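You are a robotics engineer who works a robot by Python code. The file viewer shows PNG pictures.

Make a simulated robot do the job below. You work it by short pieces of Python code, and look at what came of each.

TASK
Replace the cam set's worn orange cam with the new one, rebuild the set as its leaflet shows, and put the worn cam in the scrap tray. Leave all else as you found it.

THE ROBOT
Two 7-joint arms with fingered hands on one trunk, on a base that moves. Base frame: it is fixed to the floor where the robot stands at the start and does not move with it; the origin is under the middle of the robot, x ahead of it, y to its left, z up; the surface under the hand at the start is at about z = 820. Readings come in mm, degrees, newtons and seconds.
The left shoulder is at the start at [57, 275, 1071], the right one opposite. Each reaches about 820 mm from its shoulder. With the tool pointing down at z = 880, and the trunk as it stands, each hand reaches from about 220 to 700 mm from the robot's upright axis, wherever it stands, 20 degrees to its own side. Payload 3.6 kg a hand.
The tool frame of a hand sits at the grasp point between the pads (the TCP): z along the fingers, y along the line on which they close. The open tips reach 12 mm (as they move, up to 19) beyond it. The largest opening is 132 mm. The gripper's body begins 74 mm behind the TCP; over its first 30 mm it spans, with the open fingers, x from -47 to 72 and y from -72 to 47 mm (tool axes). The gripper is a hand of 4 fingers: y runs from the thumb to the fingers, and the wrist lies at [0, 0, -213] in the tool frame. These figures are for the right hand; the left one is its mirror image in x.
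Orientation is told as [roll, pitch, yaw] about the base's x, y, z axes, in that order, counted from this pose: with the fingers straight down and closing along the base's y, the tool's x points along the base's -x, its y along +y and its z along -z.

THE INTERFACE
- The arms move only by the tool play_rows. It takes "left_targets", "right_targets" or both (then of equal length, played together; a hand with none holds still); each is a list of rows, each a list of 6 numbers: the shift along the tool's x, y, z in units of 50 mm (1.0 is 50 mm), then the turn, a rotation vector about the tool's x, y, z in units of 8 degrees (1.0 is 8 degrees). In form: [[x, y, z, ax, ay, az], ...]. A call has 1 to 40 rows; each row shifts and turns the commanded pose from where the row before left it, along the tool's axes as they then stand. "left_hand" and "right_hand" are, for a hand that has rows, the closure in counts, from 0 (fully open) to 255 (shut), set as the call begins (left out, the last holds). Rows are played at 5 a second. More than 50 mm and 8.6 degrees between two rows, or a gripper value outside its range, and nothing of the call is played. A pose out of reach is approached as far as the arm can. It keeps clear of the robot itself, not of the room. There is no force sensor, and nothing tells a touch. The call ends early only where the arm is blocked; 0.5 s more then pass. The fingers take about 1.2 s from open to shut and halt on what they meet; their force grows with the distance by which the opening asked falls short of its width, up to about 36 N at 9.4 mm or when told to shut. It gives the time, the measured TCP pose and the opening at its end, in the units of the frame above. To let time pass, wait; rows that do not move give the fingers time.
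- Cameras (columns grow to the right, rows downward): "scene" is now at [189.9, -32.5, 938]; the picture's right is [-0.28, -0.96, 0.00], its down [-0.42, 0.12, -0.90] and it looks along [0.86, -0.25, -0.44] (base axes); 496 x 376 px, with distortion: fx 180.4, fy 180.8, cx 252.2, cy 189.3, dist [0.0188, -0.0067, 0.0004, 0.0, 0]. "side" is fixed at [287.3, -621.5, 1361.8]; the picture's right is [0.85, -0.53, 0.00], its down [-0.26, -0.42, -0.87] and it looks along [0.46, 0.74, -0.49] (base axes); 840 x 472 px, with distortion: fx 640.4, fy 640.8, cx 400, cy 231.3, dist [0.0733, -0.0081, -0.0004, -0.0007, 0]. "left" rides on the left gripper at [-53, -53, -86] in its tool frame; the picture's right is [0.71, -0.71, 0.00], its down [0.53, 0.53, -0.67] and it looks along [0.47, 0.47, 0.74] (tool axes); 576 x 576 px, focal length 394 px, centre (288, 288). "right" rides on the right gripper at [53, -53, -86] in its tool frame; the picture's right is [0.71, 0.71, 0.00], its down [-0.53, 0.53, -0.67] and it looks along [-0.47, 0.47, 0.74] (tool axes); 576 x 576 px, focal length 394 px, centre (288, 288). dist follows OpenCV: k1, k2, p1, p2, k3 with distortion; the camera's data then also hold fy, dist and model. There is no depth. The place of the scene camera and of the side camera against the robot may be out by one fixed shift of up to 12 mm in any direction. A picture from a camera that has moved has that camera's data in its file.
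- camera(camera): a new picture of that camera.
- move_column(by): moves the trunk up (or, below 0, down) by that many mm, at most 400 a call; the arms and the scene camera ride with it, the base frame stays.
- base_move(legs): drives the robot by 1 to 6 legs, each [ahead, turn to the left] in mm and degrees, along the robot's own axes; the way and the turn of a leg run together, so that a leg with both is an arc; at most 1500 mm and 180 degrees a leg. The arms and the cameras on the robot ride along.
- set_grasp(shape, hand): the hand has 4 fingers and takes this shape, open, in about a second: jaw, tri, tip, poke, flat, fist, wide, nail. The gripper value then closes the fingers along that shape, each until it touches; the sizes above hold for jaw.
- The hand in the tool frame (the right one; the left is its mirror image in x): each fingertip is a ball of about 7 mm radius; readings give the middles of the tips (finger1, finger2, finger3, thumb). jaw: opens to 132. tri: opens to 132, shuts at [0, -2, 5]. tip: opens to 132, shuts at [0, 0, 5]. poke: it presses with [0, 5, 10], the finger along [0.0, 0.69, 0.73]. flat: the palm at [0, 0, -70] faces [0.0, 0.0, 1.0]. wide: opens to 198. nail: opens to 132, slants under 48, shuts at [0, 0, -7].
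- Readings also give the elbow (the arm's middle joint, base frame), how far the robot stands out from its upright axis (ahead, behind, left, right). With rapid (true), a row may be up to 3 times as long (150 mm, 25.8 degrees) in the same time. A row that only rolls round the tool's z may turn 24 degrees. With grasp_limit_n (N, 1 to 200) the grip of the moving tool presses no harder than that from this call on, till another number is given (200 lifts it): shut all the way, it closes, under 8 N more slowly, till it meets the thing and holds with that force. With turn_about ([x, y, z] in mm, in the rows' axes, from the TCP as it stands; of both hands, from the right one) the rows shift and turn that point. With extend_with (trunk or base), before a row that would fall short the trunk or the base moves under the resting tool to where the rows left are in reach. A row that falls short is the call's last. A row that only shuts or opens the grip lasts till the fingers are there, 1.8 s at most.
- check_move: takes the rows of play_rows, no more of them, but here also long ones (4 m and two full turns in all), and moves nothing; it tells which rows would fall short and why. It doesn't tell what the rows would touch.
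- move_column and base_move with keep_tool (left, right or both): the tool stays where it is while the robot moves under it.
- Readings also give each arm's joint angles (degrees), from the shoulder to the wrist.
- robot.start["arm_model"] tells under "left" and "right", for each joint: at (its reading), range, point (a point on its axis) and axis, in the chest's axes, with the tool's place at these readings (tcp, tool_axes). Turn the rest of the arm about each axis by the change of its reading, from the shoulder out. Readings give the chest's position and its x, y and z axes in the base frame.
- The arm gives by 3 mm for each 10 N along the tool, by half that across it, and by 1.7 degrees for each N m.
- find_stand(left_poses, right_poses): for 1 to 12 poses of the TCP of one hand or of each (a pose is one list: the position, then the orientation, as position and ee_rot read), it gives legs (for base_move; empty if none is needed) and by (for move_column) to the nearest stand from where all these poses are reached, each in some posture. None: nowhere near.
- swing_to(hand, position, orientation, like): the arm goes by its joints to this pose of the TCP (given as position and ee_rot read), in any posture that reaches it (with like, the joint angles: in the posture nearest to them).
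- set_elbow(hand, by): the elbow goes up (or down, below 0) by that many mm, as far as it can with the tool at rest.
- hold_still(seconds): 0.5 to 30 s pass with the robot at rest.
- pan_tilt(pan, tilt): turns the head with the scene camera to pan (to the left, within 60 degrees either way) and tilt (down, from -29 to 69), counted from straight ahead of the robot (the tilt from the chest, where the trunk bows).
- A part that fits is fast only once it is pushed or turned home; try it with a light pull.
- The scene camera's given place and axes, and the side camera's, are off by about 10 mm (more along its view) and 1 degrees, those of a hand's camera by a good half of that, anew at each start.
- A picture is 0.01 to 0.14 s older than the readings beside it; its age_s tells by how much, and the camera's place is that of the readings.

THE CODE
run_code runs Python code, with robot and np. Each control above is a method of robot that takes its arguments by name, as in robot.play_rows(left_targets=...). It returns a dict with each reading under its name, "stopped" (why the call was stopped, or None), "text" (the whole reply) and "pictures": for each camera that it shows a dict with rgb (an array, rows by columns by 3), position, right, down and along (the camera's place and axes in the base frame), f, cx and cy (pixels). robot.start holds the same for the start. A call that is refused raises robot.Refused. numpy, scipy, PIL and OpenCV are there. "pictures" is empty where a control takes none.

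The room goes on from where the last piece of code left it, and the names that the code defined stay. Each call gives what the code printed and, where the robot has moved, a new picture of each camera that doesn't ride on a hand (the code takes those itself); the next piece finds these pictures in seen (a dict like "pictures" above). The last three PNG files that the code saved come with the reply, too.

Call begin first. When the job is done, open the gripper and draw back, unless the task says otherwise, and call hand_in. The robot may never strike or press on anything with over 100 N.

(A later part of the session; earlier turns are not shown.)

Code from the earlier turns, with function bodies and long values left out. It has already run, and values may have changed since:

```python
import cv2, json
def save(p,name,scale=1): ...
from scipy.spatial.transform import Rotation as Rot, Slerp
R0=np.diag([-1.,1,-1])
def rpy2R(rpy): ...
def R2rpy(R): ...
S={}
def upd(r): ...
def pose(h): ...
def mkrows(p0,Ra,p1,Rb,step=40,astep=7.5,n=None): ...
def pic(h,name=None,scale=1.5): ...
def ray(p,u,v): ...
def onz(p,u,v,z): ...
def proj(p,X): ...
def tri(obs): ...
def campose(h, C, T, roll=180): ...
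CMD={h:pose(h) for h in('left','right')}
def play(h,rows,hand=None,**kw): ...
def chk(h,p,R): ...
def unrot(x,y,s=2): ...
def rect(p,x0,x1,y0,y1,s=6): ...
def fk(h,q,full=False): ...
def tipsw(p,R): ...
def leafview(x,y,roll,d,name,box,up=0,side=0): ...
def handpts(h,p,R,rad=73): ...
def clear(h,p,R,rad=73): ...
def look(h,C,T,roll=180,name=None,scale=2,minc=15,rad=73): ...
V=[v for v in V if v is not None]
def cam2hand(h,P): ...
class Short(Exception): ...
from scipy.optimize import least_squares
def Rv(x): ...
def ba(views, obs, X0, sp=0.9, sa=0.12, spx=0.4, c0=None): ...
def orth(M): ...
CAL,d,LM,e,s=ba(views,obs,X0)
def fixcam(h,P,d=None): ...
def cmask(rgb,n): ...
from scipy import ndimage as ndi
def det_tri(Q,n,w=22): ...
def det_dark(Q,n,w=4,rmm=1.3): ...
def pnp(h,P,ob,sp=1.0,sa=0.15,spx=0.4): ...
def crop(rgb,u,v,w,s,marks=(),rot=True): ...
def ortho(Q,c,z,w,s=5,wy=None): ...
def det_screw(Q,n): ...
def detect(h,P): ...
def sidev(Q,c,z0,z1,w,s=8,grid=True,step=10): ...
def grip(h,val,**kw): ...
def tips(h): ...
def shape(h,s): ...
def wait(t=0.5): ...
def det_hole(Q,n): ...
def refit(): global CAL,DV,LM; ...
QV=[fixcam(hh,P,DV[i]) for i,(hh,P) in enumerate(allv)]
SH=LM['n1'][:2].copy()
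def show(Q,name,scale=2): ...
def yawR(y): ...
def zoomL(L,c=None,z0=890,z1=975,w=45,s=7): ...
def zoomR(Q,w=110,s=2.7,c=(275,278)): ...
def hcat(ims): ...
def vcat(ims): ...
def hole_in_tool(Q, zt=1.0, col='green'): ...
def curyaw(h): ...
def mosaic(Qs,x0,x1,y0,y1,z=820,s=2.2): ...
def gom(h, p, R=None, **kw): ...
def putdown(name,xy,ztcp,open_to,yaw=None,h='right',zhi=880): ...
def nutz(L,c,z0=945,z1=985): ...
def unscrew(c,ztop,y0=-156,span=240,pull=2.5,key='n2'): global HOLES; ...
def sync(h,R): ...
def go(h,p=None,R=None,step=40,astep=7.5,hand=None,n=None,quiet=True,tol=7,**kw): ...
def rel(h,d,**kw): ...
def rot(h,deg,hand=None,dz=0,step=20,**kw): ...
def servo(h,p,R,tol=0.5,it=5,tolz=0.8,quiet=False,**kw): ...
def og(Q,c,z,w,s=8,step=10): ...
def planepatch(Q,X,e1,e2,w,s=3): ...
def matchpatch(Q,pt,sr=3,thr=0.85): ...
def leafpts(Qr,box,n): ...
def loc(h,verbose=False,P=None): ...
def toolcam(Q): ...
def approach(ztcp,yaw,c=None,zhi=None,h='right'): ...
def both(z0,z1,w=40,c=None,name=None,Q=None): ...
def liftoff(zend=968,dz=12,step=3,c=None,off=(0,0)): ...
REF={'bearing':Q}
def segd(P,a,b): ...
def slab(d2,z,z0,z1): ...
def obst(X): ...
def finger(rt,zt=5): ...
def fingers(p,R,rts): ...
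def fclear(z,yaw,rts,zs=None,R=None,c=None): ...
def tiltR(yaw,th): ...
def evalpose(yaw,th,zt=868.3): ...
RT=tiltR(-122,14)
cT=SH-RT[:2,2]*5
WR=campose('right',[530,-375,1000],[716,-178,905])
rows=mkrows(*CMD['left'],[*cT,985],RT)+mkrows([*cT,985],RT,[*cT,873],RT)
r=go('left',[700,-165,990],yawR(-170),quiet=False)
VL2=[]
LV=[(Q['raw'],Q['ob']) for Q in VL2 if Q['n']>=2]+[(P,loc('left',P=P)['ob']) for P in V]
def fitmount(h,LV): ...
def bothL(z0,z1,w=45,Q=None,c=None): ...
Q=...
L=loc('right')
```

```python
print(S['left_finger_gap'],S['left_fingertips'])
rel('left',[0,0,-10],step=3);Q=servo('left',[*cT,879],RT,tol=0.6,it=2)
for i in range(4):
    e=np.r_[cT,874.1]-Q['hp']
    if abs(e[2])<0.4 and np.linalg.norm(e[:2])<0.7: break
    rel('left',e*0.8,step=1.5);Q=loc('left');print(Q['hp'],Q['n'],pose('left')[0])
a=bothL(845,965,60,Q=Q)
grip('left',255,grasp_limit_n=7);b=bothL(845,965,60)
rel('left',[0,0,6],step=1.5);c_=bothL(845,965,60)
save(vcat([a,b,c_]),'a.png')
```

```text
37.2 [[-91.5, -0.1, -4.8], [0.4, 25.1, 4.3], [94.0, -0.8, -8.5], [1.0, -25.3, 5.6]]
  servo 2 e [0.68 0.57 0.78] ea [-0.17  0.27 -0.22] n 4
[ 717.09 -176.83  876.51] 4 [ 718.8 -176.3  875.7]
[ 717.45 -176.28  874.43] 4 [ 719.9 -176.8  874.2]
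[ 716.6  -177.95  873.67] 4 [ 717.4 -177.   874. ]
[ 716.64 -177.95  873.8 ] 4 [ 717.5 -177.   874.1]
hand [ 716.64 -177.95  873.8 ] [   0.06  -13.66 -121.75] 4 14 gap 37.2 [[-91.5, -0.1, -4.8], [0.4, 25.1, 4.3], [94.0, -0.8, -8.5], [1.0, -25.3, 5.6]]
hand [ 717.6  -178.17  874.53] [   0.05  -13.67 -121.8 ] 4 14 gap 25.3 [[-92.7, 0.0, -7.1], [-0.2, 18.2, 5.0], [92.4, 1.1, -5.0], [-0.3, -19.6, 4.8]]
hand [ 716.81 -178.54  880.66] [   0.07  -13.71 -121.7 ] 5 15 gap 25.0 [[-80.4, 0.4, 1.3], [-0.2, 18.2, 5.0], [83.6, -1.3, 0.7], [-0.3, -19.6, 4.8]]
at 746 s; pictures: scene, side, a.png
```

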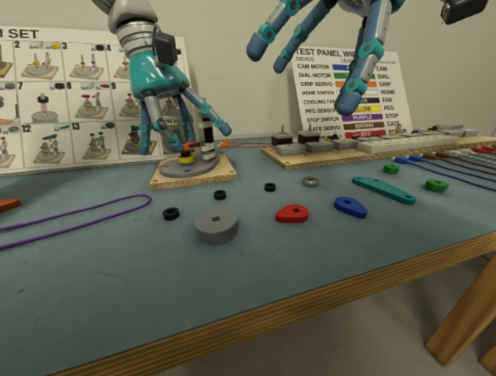

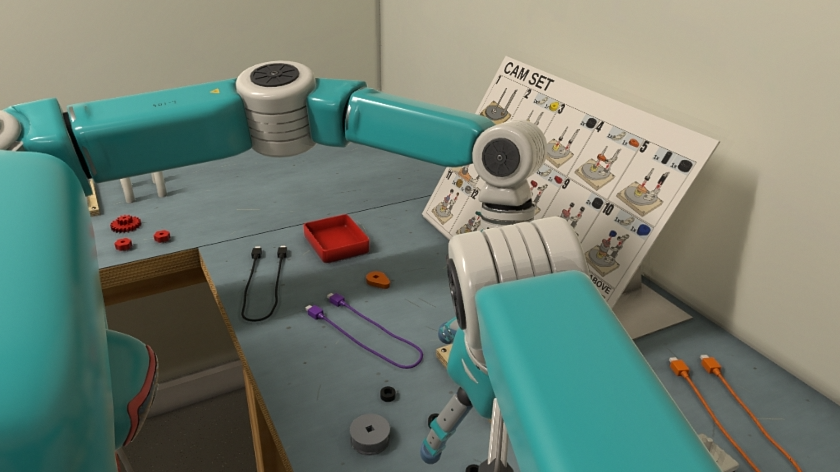

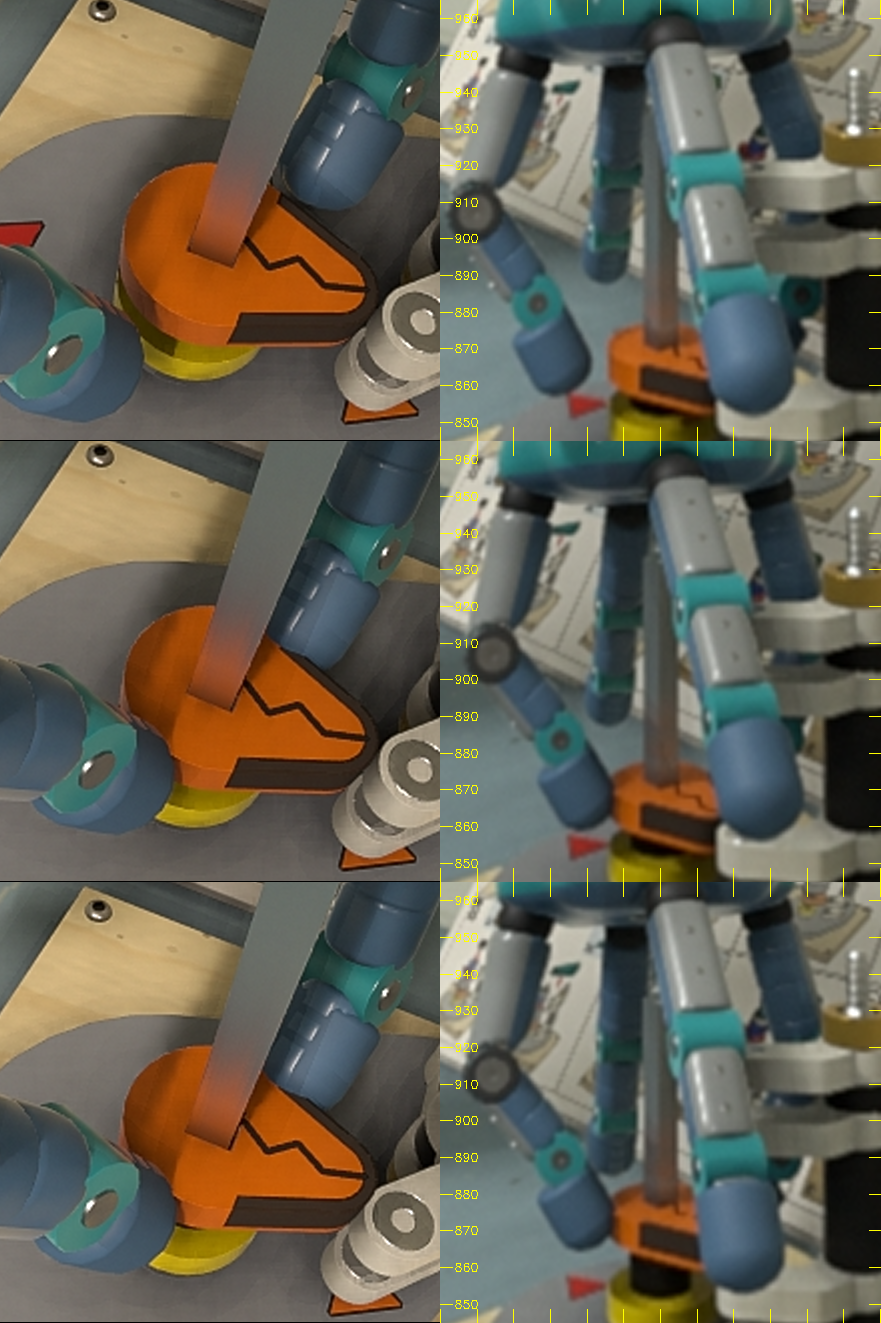

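```python
def track(ref,Q,c,w=22,sr=25):
    T=ref['rgb'][c[1]-w:c[1]+w,c[0]-w:c[0]+w].astype(np.float32);I=Q['rgb'][c[1]-w-sr:c[1]+w+sr,c[0]-w-sr:c[0]+w+sr].astype(np.float32)
    r=cv2.matchTemplate(I,T,cv2.TM_CCOEFF_NORMED);iy,ix=np.unravel_index(r.argmax(),r.shape);return ix-sr,iy-sr,round(float(r.max()),2)
Qr=loc('left');cc=(int(280-(300-220)/2),int(280-(275-220)/2));Q=Qr;ims=[]
off=Qr['hp'][:2].copy();off=cT+[0,0.2]
while Q['hp'][2]<906:
    e=off-Q['hp'][:2];e=e*0.6 if np.linalg.norm(e)>0.6 else 0*e
    rel('left',[*e,6],step=2);Q=loc('left');t=track(Qr,Q,cc,14);print(Q['hp'],Q['n'],S['left_finger_gap'],t)
    if abs(t[0])+abs(t[1])>7: break
save(bothL(865,965,60,Q=Q),'a.png');show(Q,'b.png',1.6)
```

```text
[ 716.46 -177.09  886.72] 5 25.0 (np.int64(-3), np.int64(0), 0.96)
[ 716.57 -177.87  892.29] 5 25.0 (np.int64(-2), np.int64(0), 0.96)
[ 716.57 -177.19  898.51] 7 25.0 (np.int64(-3), np.int64(0), 0.97)
[ 717.05 -177.18  902.94] 7 25.0 (np.int64(-2), np.int64(0), 0.97)
[ 716.66 -177.18  909.56] 8 25.0 (np.int64(-2), np.int64(0), 0.95)
hand [ 716.66 -177.18  909.56] [   0.13  -13.72 -121.76] 8 15 gap 25.0 [[-76.0, -0.4, 2.8], [0.0, 19.2, 5.5], [83.6, -1.3, 0.7], [-0.7, -18.4, 4.8]]
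at 751 s; pictures: scene, side, a.png, b.png
```

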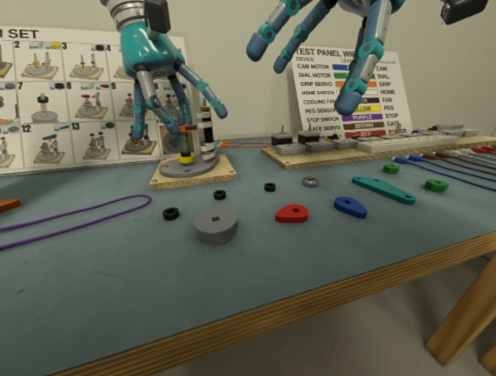

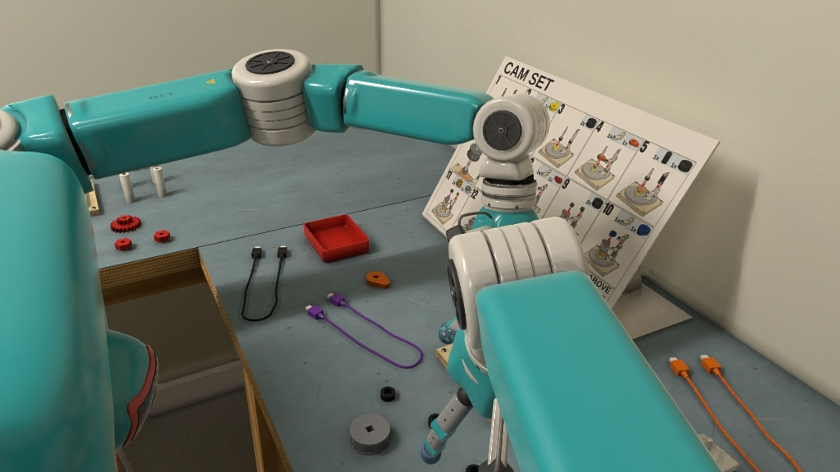

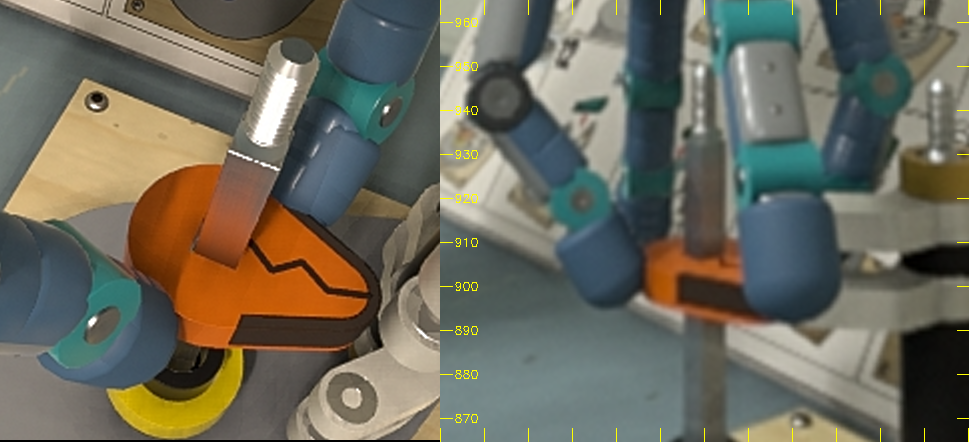

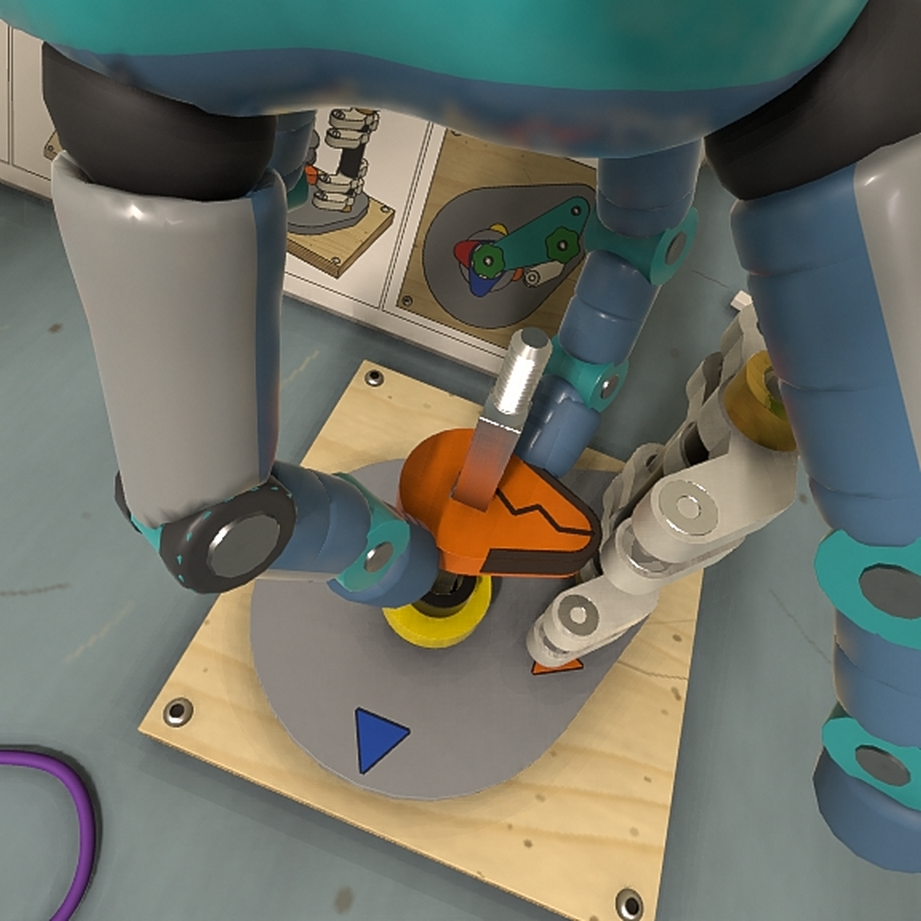

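```python
ok=True
while Q['hp'][2]<975:
    e=off-Q['hp'][:2];e=e*0.6 if np.linalg.norm(e)>0.6 else 0*e
    rel('left',[*e,6 if Q['hp'][2]<945 else 12],step=2);Q=loc('left');t=track(Qr,Q,cc,14);print(Q['hp'],Q['n'],S['left_finger_gap'],t)
    if abs(t[0])+abs(t[1])>9: ok=False;break
save(bothL(900,1000,60,Q=Q),'a.png');REF['worn']=Q
save(mosaic([dict(q,poly=[[150,5],[420,5],[420,340],[150,340]]) for q in QV[14:17]],560,880,-60,300,s=3),'b.png')
```

```text
[ 716.56 -177.2   914.74] 9 25.0 (np.int64(-2), np.int64(0), 0.95)
[ 716.43 -177.68  921.49] 10 25.1 (np.int64(-2), np.int64(0), 0.98)
[ 716.83 -177.    928.  ] 12 25.0 (np.int64(-3), np.int64(-1), 0.98)
[ 717.3  -176.89  933.28] 14 25.0 (np.int64(-3), np.int64(-1), 0.96)
[ 717.26 -176.87  938.02] 13 25.0 (np.int64(-3), np.int64(-1), 0.97)
[ 717.37 -176.21  945.79] 16 25.0 (np.int64(-3), np.int64(-1), 0.99)
[ 716.58 -177.12  956.16] 17 25.1 (np.int64(-2), np.int64(-1), 0.98)
[ 716.9  -176.06  969.  ] 17 25.1 (np.int64(-2), np.int64(-1), 0.98)
[ 716.68 -179.13  981.61] 16 25.1 (np.int64(-2), np.int64(-1), 0.99)
hand [ 716.68 -179.13  981.61] [   0.1   -13.73 -121.79] 16 15 gap 25.1 [[-76.0, -0.4, 2.8], [0.0, 19.2, 5.5], [83.6, -1.3, 0.7], [-0.7, -18.4, 4.8]]
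at 761 s; pictures: scene, side, a.png, b.png
```

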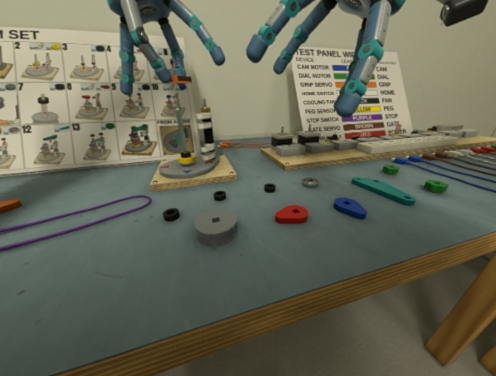

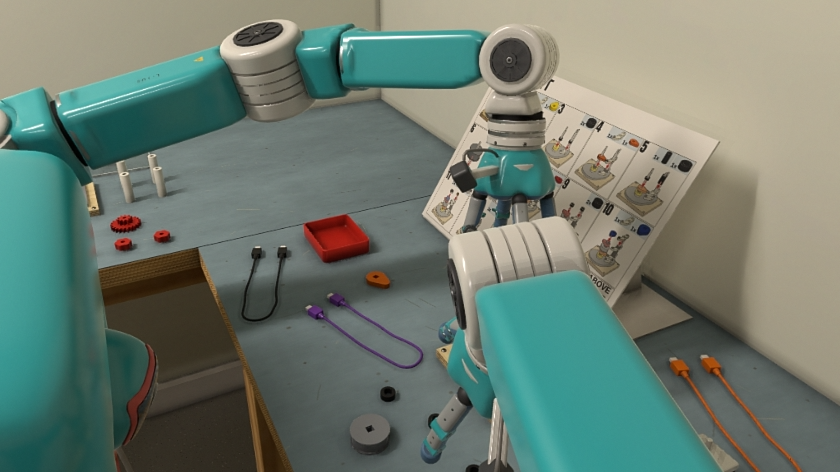

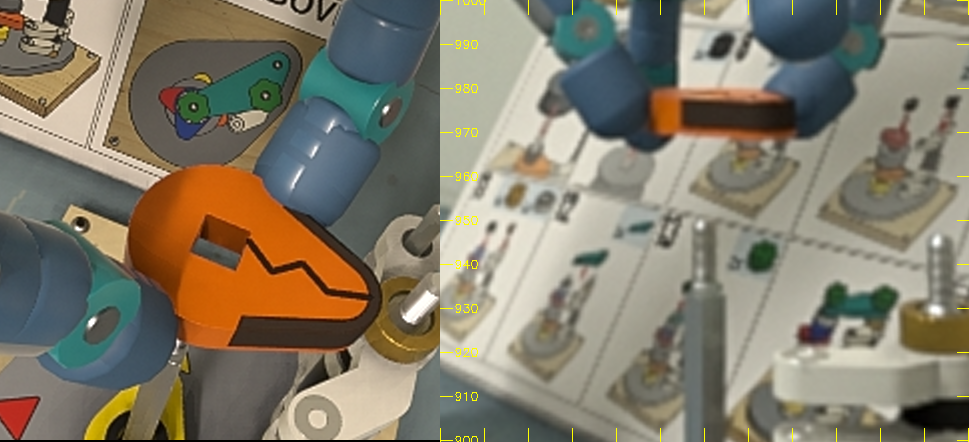

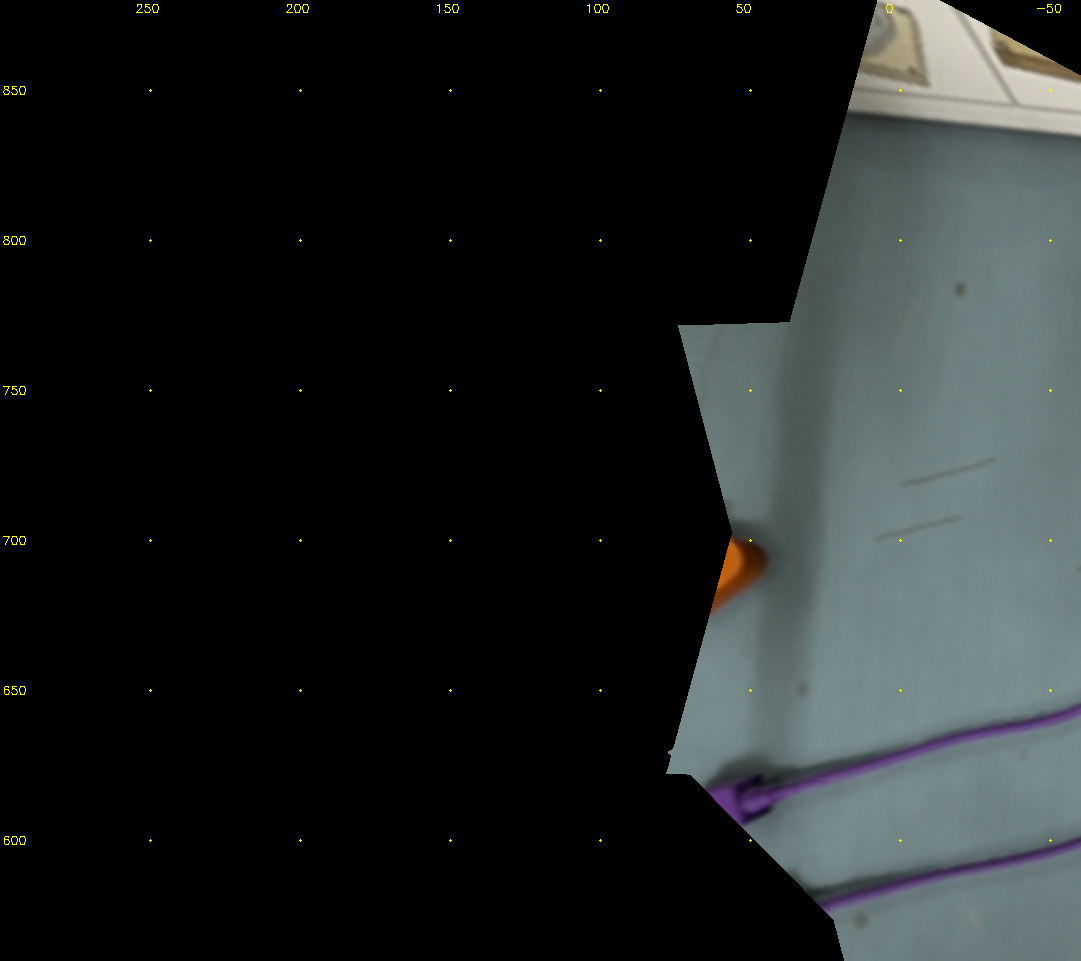

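```python
go('left',[690,-60,985],yawR(-122))
go('left',[690,130,940],yawR(-122));T1=loc('left',True)
show(T1,'a.png',1.6)
go('left',[680,150,940],yawR(-190));T2=loc('left',True)
show(T2,'c.png',1.6)
save(hcat([og(q,(690,150),840,100,3,step=20) for q in(T1,T2)]),'b.png')
```

```text
loc ['LB'] 12 rms 0.13 d [ 0.66  0.95  0.42  0.03 -0.02  0.01]
at 766 s; pictures: scene, side, a.png, c.png, b.png
```

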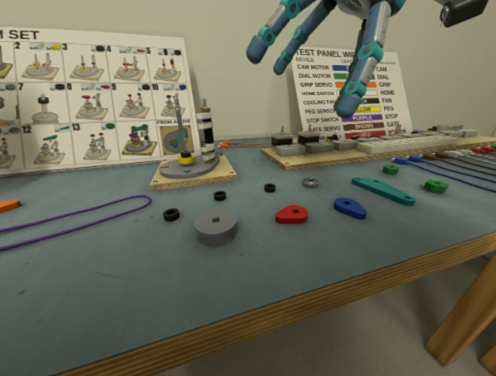

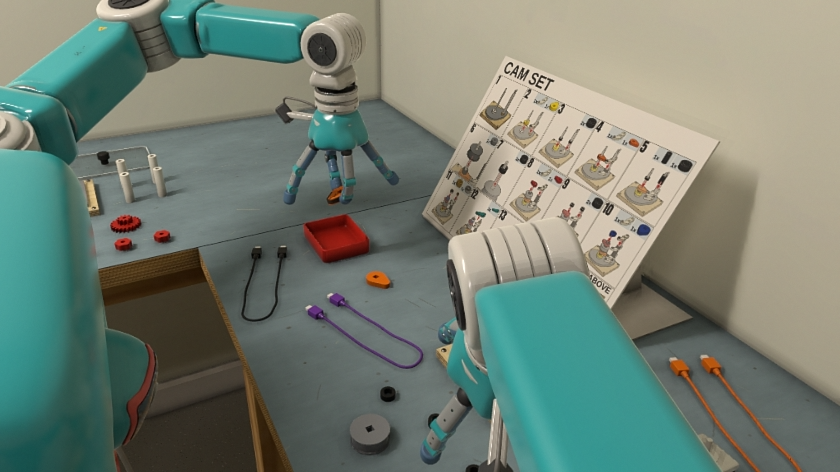

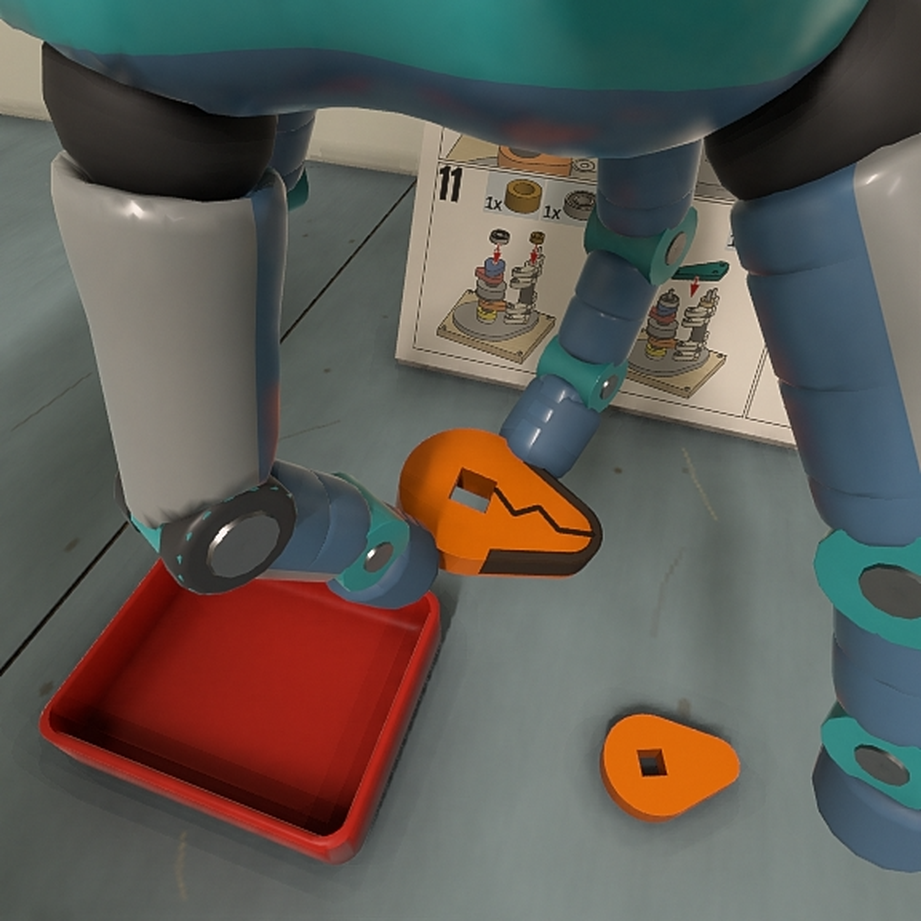

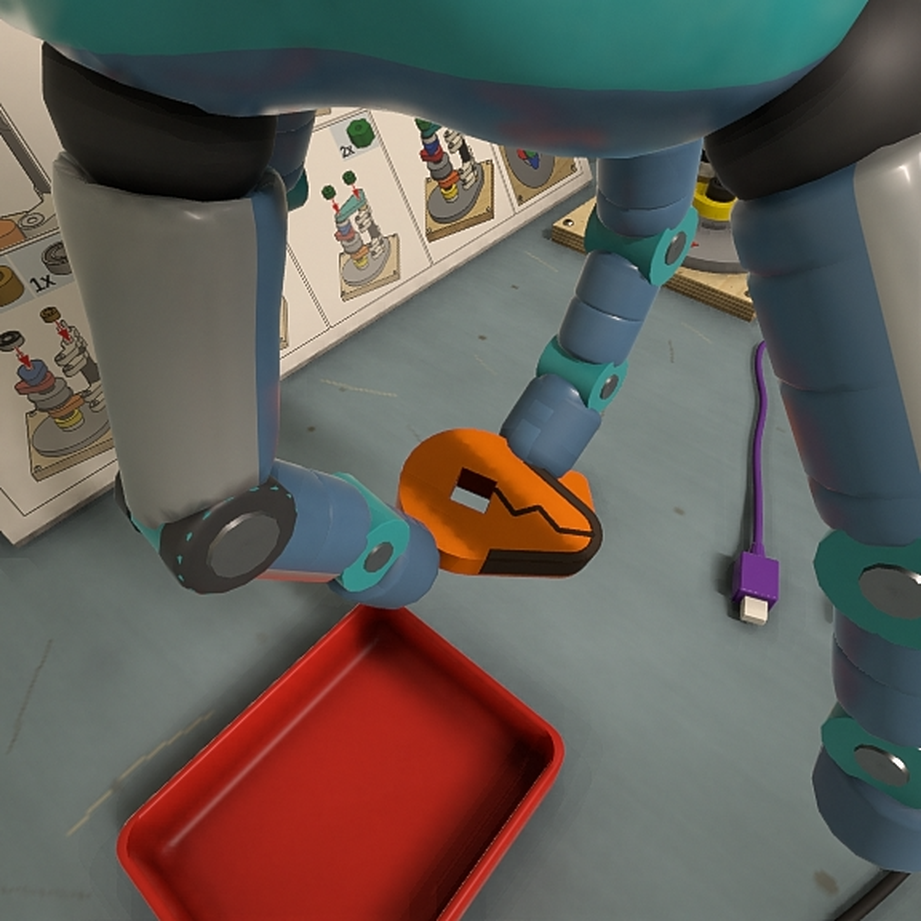

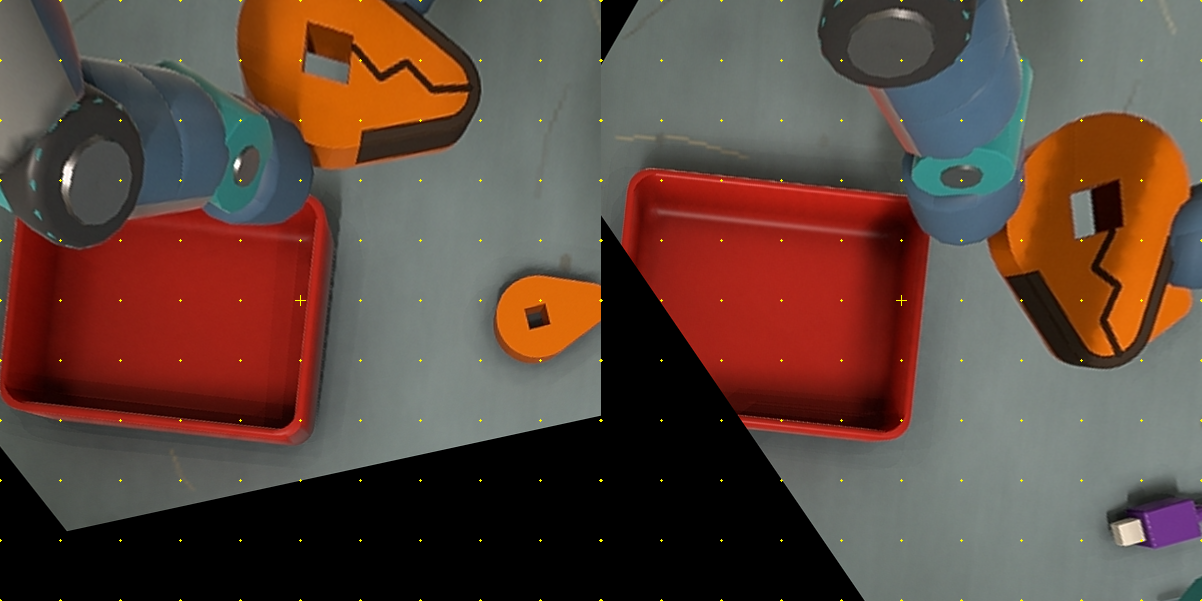

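```python
gom('left',[694,193,890],yawR(-186))
Q=loc('left');a=zoomR(Q,200,1.3,c=(280,240))
rel('left',[0,0,-35],step=8);Q=loc('left');b=zoomR(Q,200,1.3,c=(280,240));print(Q['hp'])
save(hcat([a,b]),'a.png')
```

```text
[693.51 192.11 854.  ]
at 769 s; pictures: scene, side, a.png
```

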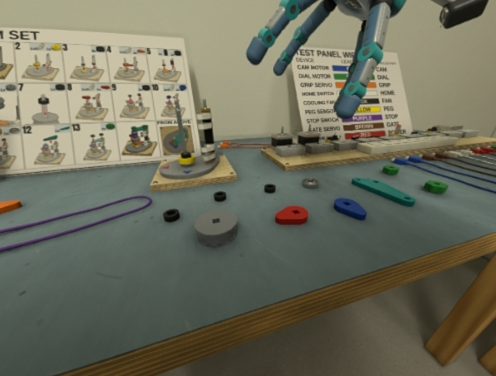

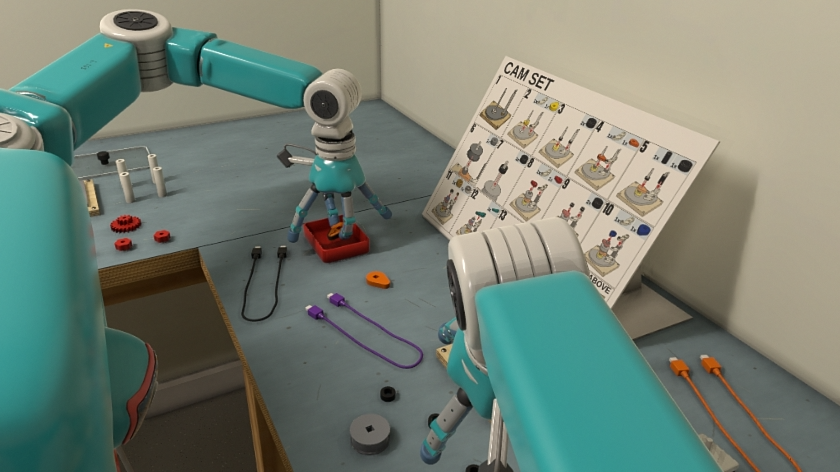

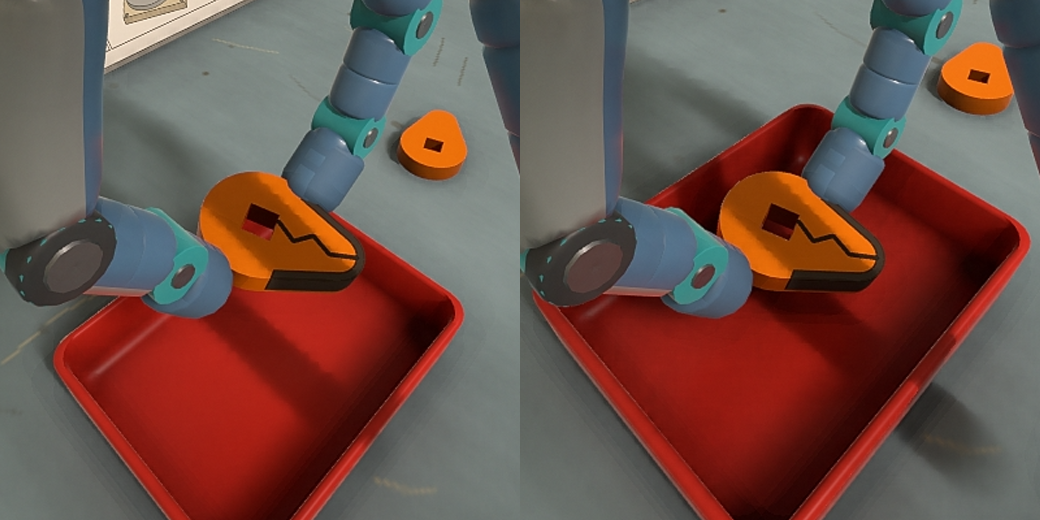

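```python
rel('left',[0,0,-14],step=3);Q=loc('left');a=zoomR(Q,200,1.3,c=(280,240));print(Q['hp'])
grip('left',186);wait(0.5);Q=loc('left');b=zoomR(Q,200,1.3,c=(280,240))
rel('left',[0,0,55],step=10);Q=loc('left');c_=zoomR(Q,200,1.3,c=(280,240))
save(hcat([a,b,c_]),'a.png')
shape('left','jaw');grip('left',150)
go('left',[683,70,885],yawR(-110));N1=loc('left',True)
save(og(N1,(683,65),828.5,35,12),'b.png')
```

```text
[691.83 191.98 840.69]
at 779 s; pictures: scene, side, a.png, b.png
```

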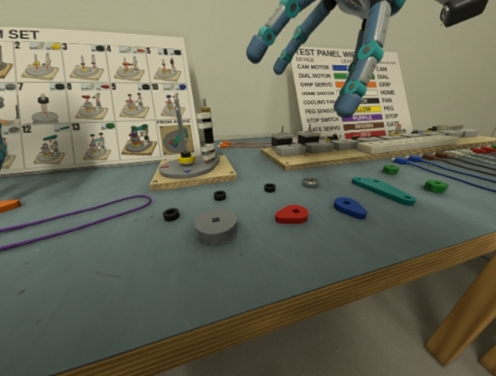

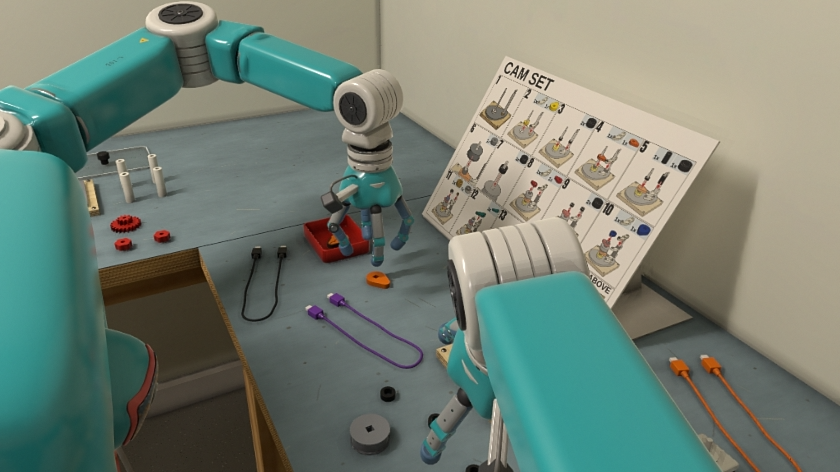

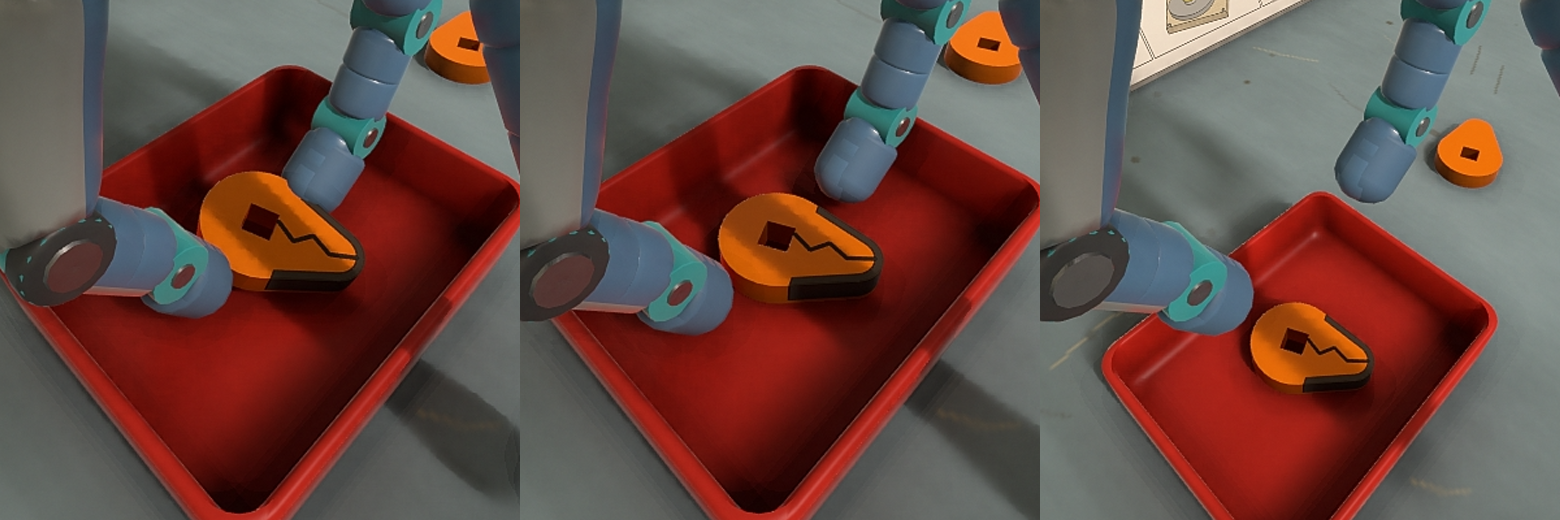

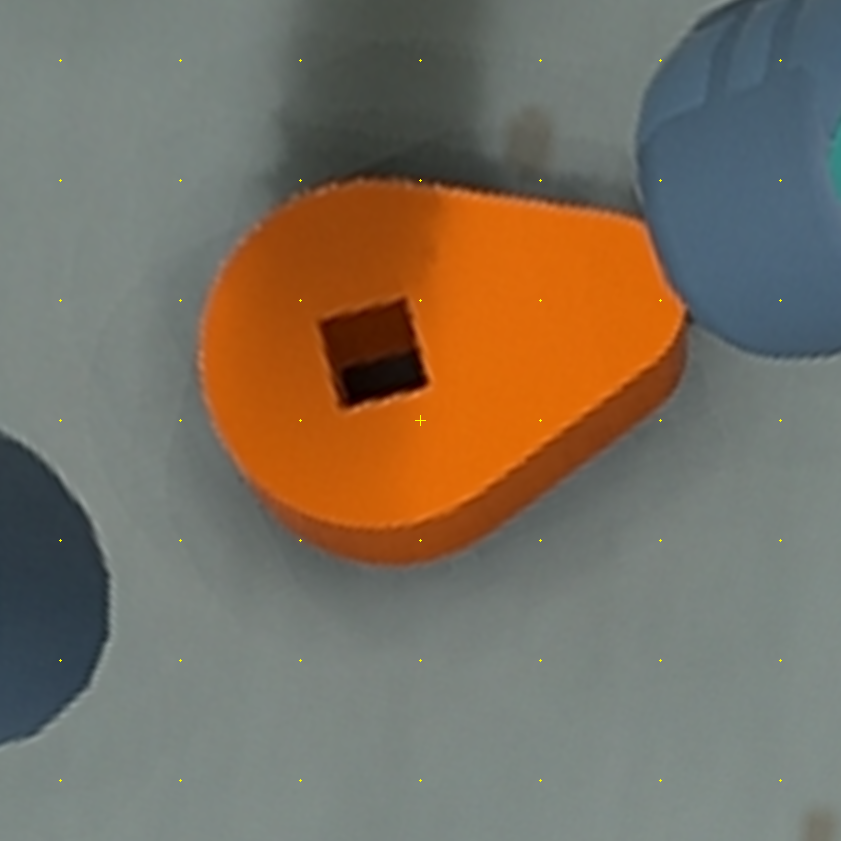

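```python
def sq(a,n=6):
    P=[];N=[]
    for k in range(4):
        c,s=np.cos(k*np.pi/2),np.sin(k*np.pi/2)
        for t in np.linspace(-a/2+1,a/2-1,n): P.append([c*a/2-s*t,s*a/2+c*t]);N.append([c,s])
    return np.array(P),np.array(N)
def circ(r,n=36,c=(0,0),a0=0,a1=360):
    t=np.radians(np.linspace(a0,a1,n,endpoint=False));N=np.c_[np.cos(t),np.sin(t)];return N*r+c,N
def camline(R=14.45,r=6.5,d=20.2):
    al=np.degrees(np.arccos((R-r)/d));A=circ(R,34,(0,0),al,360-al);B=circ(r,10,(d,0),-al,al);out=[A,B]
    for sg in(1,-1):
        n=np.array([np.cos(np.radians(al)),sg*np.sin(np.radians(al))]);out.append((np.linspace(R*n,r*n+[d,0],10),np.tile(n,(10,1))))
    return cat(*out)
def cat(*L): return np.vstack([l[0] for l in L]),np.vstack([l[1] for l in L])
def place(M,x):
    R=Rot.from_euler('zxy',[x[3],x[4],x[5]],degrees=True).as_matrix();f=lambda A:np.c_[A,np.zeros(len(A))]@R.T
    return f(M[0])+x[:3],f(M[1])
def edgefit(Q,M,x0,sig=(5,5,0.01,10,0.01,0.01),srs=(2.0,1.0,0.6),ming=4,draw=None):
    x0=np.array(x0,float);x=x0.copy();img=Q['rgb'].astype(np.float32);sig=np.array(sig,float)
    img=np.sqrt(img+8)*16
    for sr in srs:
        X,N=place(M,x);t=np.arange(-sr-0.3,sr+0.31,0.1);Tn=np.cross(N,[0,0,1.]);pr=0
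        for o in(-0.35,0,0.35):
            uv=proj(Q,((X+o*Tn)[:,None]+t[None,:,None]*N[:,None]).reshape(-1,3)).reshape(len(X),len(t),2).astype(np.float32)
            pr=pr+cv2.remap(img,uv[...,0],uv[...,1],cv2.INTER_CUBIC)/3
        g=np.linalg.norm(ndi.gaussian_filter1d(pr,2.0,axis=1,order=1),axis=2)[:,3:-3]*10;tt=t[3:-3]
        gw=g*np.exp(-0.5*(tt/sr)**2);i=gw.argmax(1);ok=(g[np.arange(len(g)),i]>ming)&(i>0)&(i<len(tt)-1)
        if ok.sum()<6: return None
        E=proj(Q,X+tt[i][:,None]*N);tg=proj(Q,X+Tn*0.5)-proj(Q,X);nn_=np.c_[-tg[:,1],tg[:,0]];nn_/=np.linalg.norm(nn_,axis=1)[:,None]
        def res(x): return np.r_[(((proj(Q,place(M,x)[0])-E)*nn_).sum(1)/0.4)[ok],(x-x0)/sig]
        s=least_squares(res,x,loss='cauchy',f_scale=1.5);x=s.x
    r=s.fun[:-6];edgefit.q=(int((np.abs(r)<1.5).sum()),len(X))
    return x
def overlay(Q,M,x,w=30,s=10,c=None):
    c=x[:2] if c is None else c;im=og(Q,c,x[2],w,s)
    for X in [onz(Q,*uv,x[2]) for uv in proj(Q,place(M,x)[0])]: cv2.circle(im,(int(round((w+c[1]-X[1])*s)),int(round((w+c[0]-X[0])*s))),1,(0,255,0),-1)
    return im
MCAM=cat(sq(7.5),camline())
x=edgefit(N1,MCAM,[688.6,68.9,828.5,-74.6,0,0]);print(x,edgefit.q)
xx=edgefit(N1,MCAM,x,sig=(5,5,3,10,.01,.01));print(xx,edgefit.q)
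a=overlay(N1,MCAM,x)
for nm,z,th in(('blue',-4,-137),('red',-3.5,129)):
    T=toolcam(REF[nm]);y=edgefit(T,MCAM,[0.4,0.3,z,th,0,0],sig=(5,5,3,10,3,3));print(nm,y,edgefit.q)
save(hcat([a,overlay(T,MCAM,y)]),'a.png')
```

```text
[688.53  68.77 828.5  -75.91  -0.    -0.  ] (84, 88)
[688.42  68.74 828.72 -75.96  -0.    -0.  ] (84, 88)
blue [   0.57    0.3    -4.15 -137.83    0.2    -1.22] (53, 88)
red [  0.74   1.22  -3.55 130.99  -0.33  -0.47] (69, 88)
at 779 s; pictures: a.png
```

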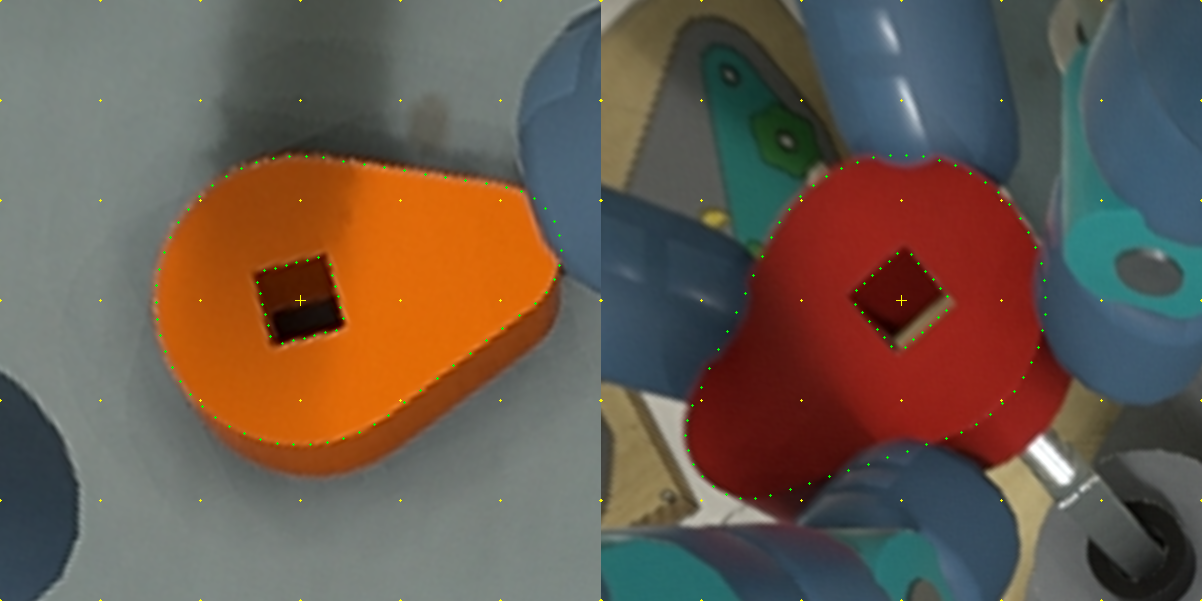

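```python
def w2t(Q,x):
    A=R0@Q['hR'].T;return np.r_[A@(np.array(x[:3])-Q['hp']),x[3]-R2rpy(Q['hR'])[2],0,0]
def t2w(Q,y):
    A=R0@Q['hR'].T;R=A.T@Rot.from_euler('zxy',y[3:6],degrees=True).as_matrix()
    return np.r_[A.T@np.array(y[:3])+Q['hp'],Rot.from_matrix(R).as_euler('zxy',degrees=True)]
def wrap(a,m=360): return (a+m/2)%m-m/2
def pickup(h,M,xw,dyaw,ztop,yaw=None,zfree=0.7,off=(0,0),sym=360,srs=(3,1.5,0.7)):
    # xw: part's pose (top face) in the base frame; hand yaw = part yaw + dyaw; stop with the top at tool z=ztop
    xw=np.array(xw,float)
    for hz in(30,12,0,0,0):
        yw=xw[3]+dyaw if yaw is None else yaw
        c=xw[:2]-Rot.from_euler('z',yw,degrees=True).as_matrix()[:2,:2]@np.array(off)
        tgt=np.r_[c,xw[2]-ztop+hz];e=tgt-pose(h)[0]
        if hz==0 and last and np.linalg.norm(e[:2])<0.7 and abs(e[2])<0.5: break
        go(h,tgt,yawR(yw),step=15 if hz>12 else 4)
        Q=fixcam(h,pic(h));x=edgefit(Q,M,xw,sig=(5,5,zfree,10,.01,.01),srs=srs)
        print('  pick',hz,None if x is None else x[:4],edgefit.q,'in hand',None if x is None else w2t(Q,x)[:4])
        if x is None or edgefit.q[0]<0.35*edgefit.q[1]: save(overlay(Q,M,xw),'err.png');raise Short('fit')
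        xw=x;last=(hz==0)
    return Q,xw
def inhand(h,M,y0,Q=None,sig=(3,3,1.5,8,3,3),**kw):
    Q=fixcam(h,pic(h)) if Q is None else Q
    T=toolcam(Q);y=edgefit(T,M,y0,sig=sig,**kw);print('  in hand',y,edgefit.q,'gap',S[h+'_finger_gap']);return y,T
grip('left',176)
Q,xw=pickup('left',MCAM,x,-37,-5.0)
y0=w2t(Q,xw);a=overlay(toolcam(Q),MCAM,y0,c=(0,0),s=7)
grip('left',255,grasp_limit_n=5);y1,T=inhand('left',MCAM,y0);b=overlay(T,MCAM,y1,c=(0,0),s=7)
rel('left',[0,0,20],step=4);y2,T=inhand('left',MCAM,y1);c_=overlay(T,MCAM,y2,c=(0,0),s=7)
print(S['left_fingertips'])
save(hcat([a,b,c_]),'a.png')
```

```text
pick 30 [689.05  68.9  828.57 -76.15] (70, 88) in hand [ -0.84  -1.7  -37.06  36.81]
  pick 12 [688.06  67.88 827.35 -76.52] (72, 88) in hand [  0.56   0.74 -18.75  36.42]
  pick 0 [688.66  68.58 828.52 -75.86] (81, 88) in hand [-2.13 -0.17 -4.8  37.57]
  pick 0 [688.46  69.44 828.   -75.95] (80, 88) in hand [-1.11 -0.17 -5.57 37.21]
  pick 0 [688.75  69.62 829.37 -75.9 ] (80, 88) in hand [ 0.75 -0.76 -4.47 37.26]
  in hand [-2.19  0.59 -5.72 36.65  1.09  0.63] (73, 88) gap 26.6
  in hand [-1.95  0.32 -5.39 38.98  0.62 -0.24] (72, 88) gap 26.6
[[-21.3, 0.5, 5.1], [-0.2, 19.8, 5.3], [20.7, -0.1, 4.7], [-0.2, -19.1, 5.0]]
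at 789 s; pictures: scene, side, a.png
```

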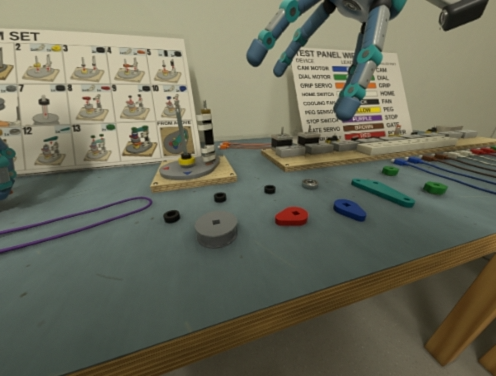

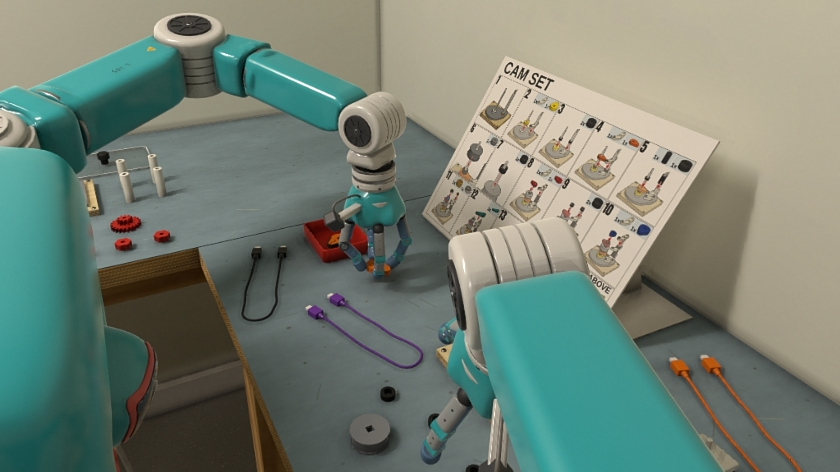

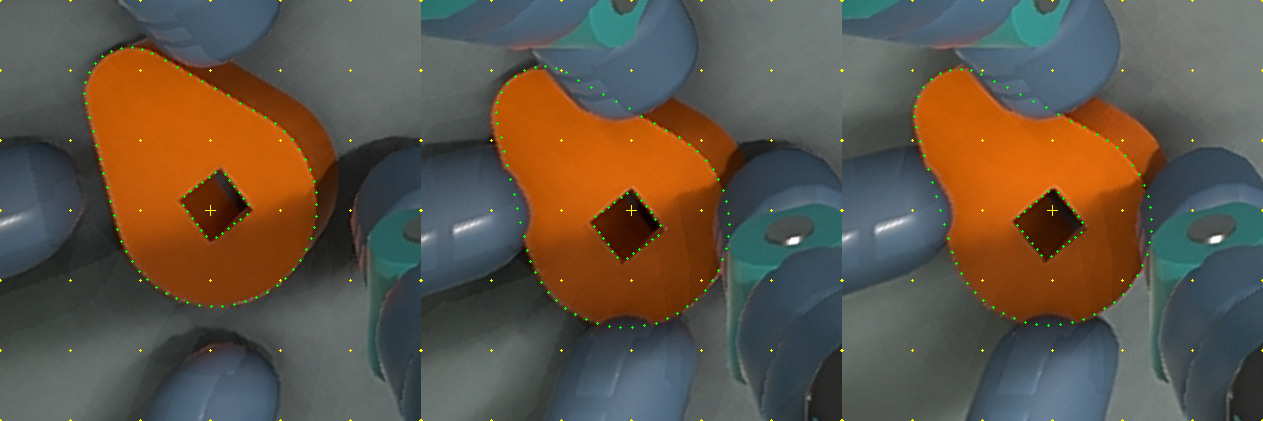

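```python
wait(2);y2,T=inhand('left',MCAM,y2)
def align(h,M,y,tgt,tol=0.35,it=6,tolz=0.8,refit=True,sym=360,sig=(3,3,0.4,8,1.5,1.5),tolyaw=0.6,verbose=True,gain=0.8):
    # bring the held part's top-face centre to tgt=(x,y,z,yaw)
    for i in range(it+1):
        Q=loc(h)
        if refit:
            yy=edgefit(toolcam(Q),M,y,sig=sig,srs=(1.2,0.6))
            if yy is not None and edgefit.q[0]>0.3*edgefit.q[1]: y=yy
        w=t2w(Q,y);e=np.array(tgt[:3])-w[:3];ey=0 if tgt[3] is None else wrap(tgt[3]-w[3],sym)
        if (np.linalg.norm(e[:2])<tol and abs(e[2])<tolz and abs(ey)<tolyaw) or i==it: break
        g=1 if np.linalg.norm(e)>1.5 else gain
        dR=Rv([0,0,np.radians(ey)]) if abs(ey)>=tolyaw else np.eye(3)
        v=w[:3]-Q['hp']
        rel(h,e*g+v-dR@v,R=dR@CMD[h][1],step=8)
    if verbose: print('  align',i,'e',e,'eyaw %.1f'%ey,'tilt',w[4:],'y',y[:4],edgefit.q,'n',Q['n'])
    return Q,y,w
rel('left',[0,0,130],step=20)
go('left',[716,-178,982],yawR(-135),step=25)
Q,y,w=align('left',MCAM,y2,[*SH,962,-96])
L=loc('right')
def mark(im,z0,z1,w,s,z,half):
    for sg in(-1,1): cv2.circle(im,(int(round((w+sg*half)*s)),int(round((z1-z)*s))),2,(0,255,0),-1)
    return im
save(hcat([overlay(Q,MCAM,w,30,9,c=SH),sidev(L,SH,925,985,35,9)]),'a.png')
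```

```text
in hand [-1.96  0.34 -5.46 38.93  0.59 -0.55] (71, 88) gap 26.6
  align 6 e [ 1.27 -0.65 -0.4 ] eyaw -0.4 tilt [0.87 0.28] y [-1.44  0.24 -4.39 40.49] (70, 88) n 14
at 800 s; pictures: scene, side, a.png
```

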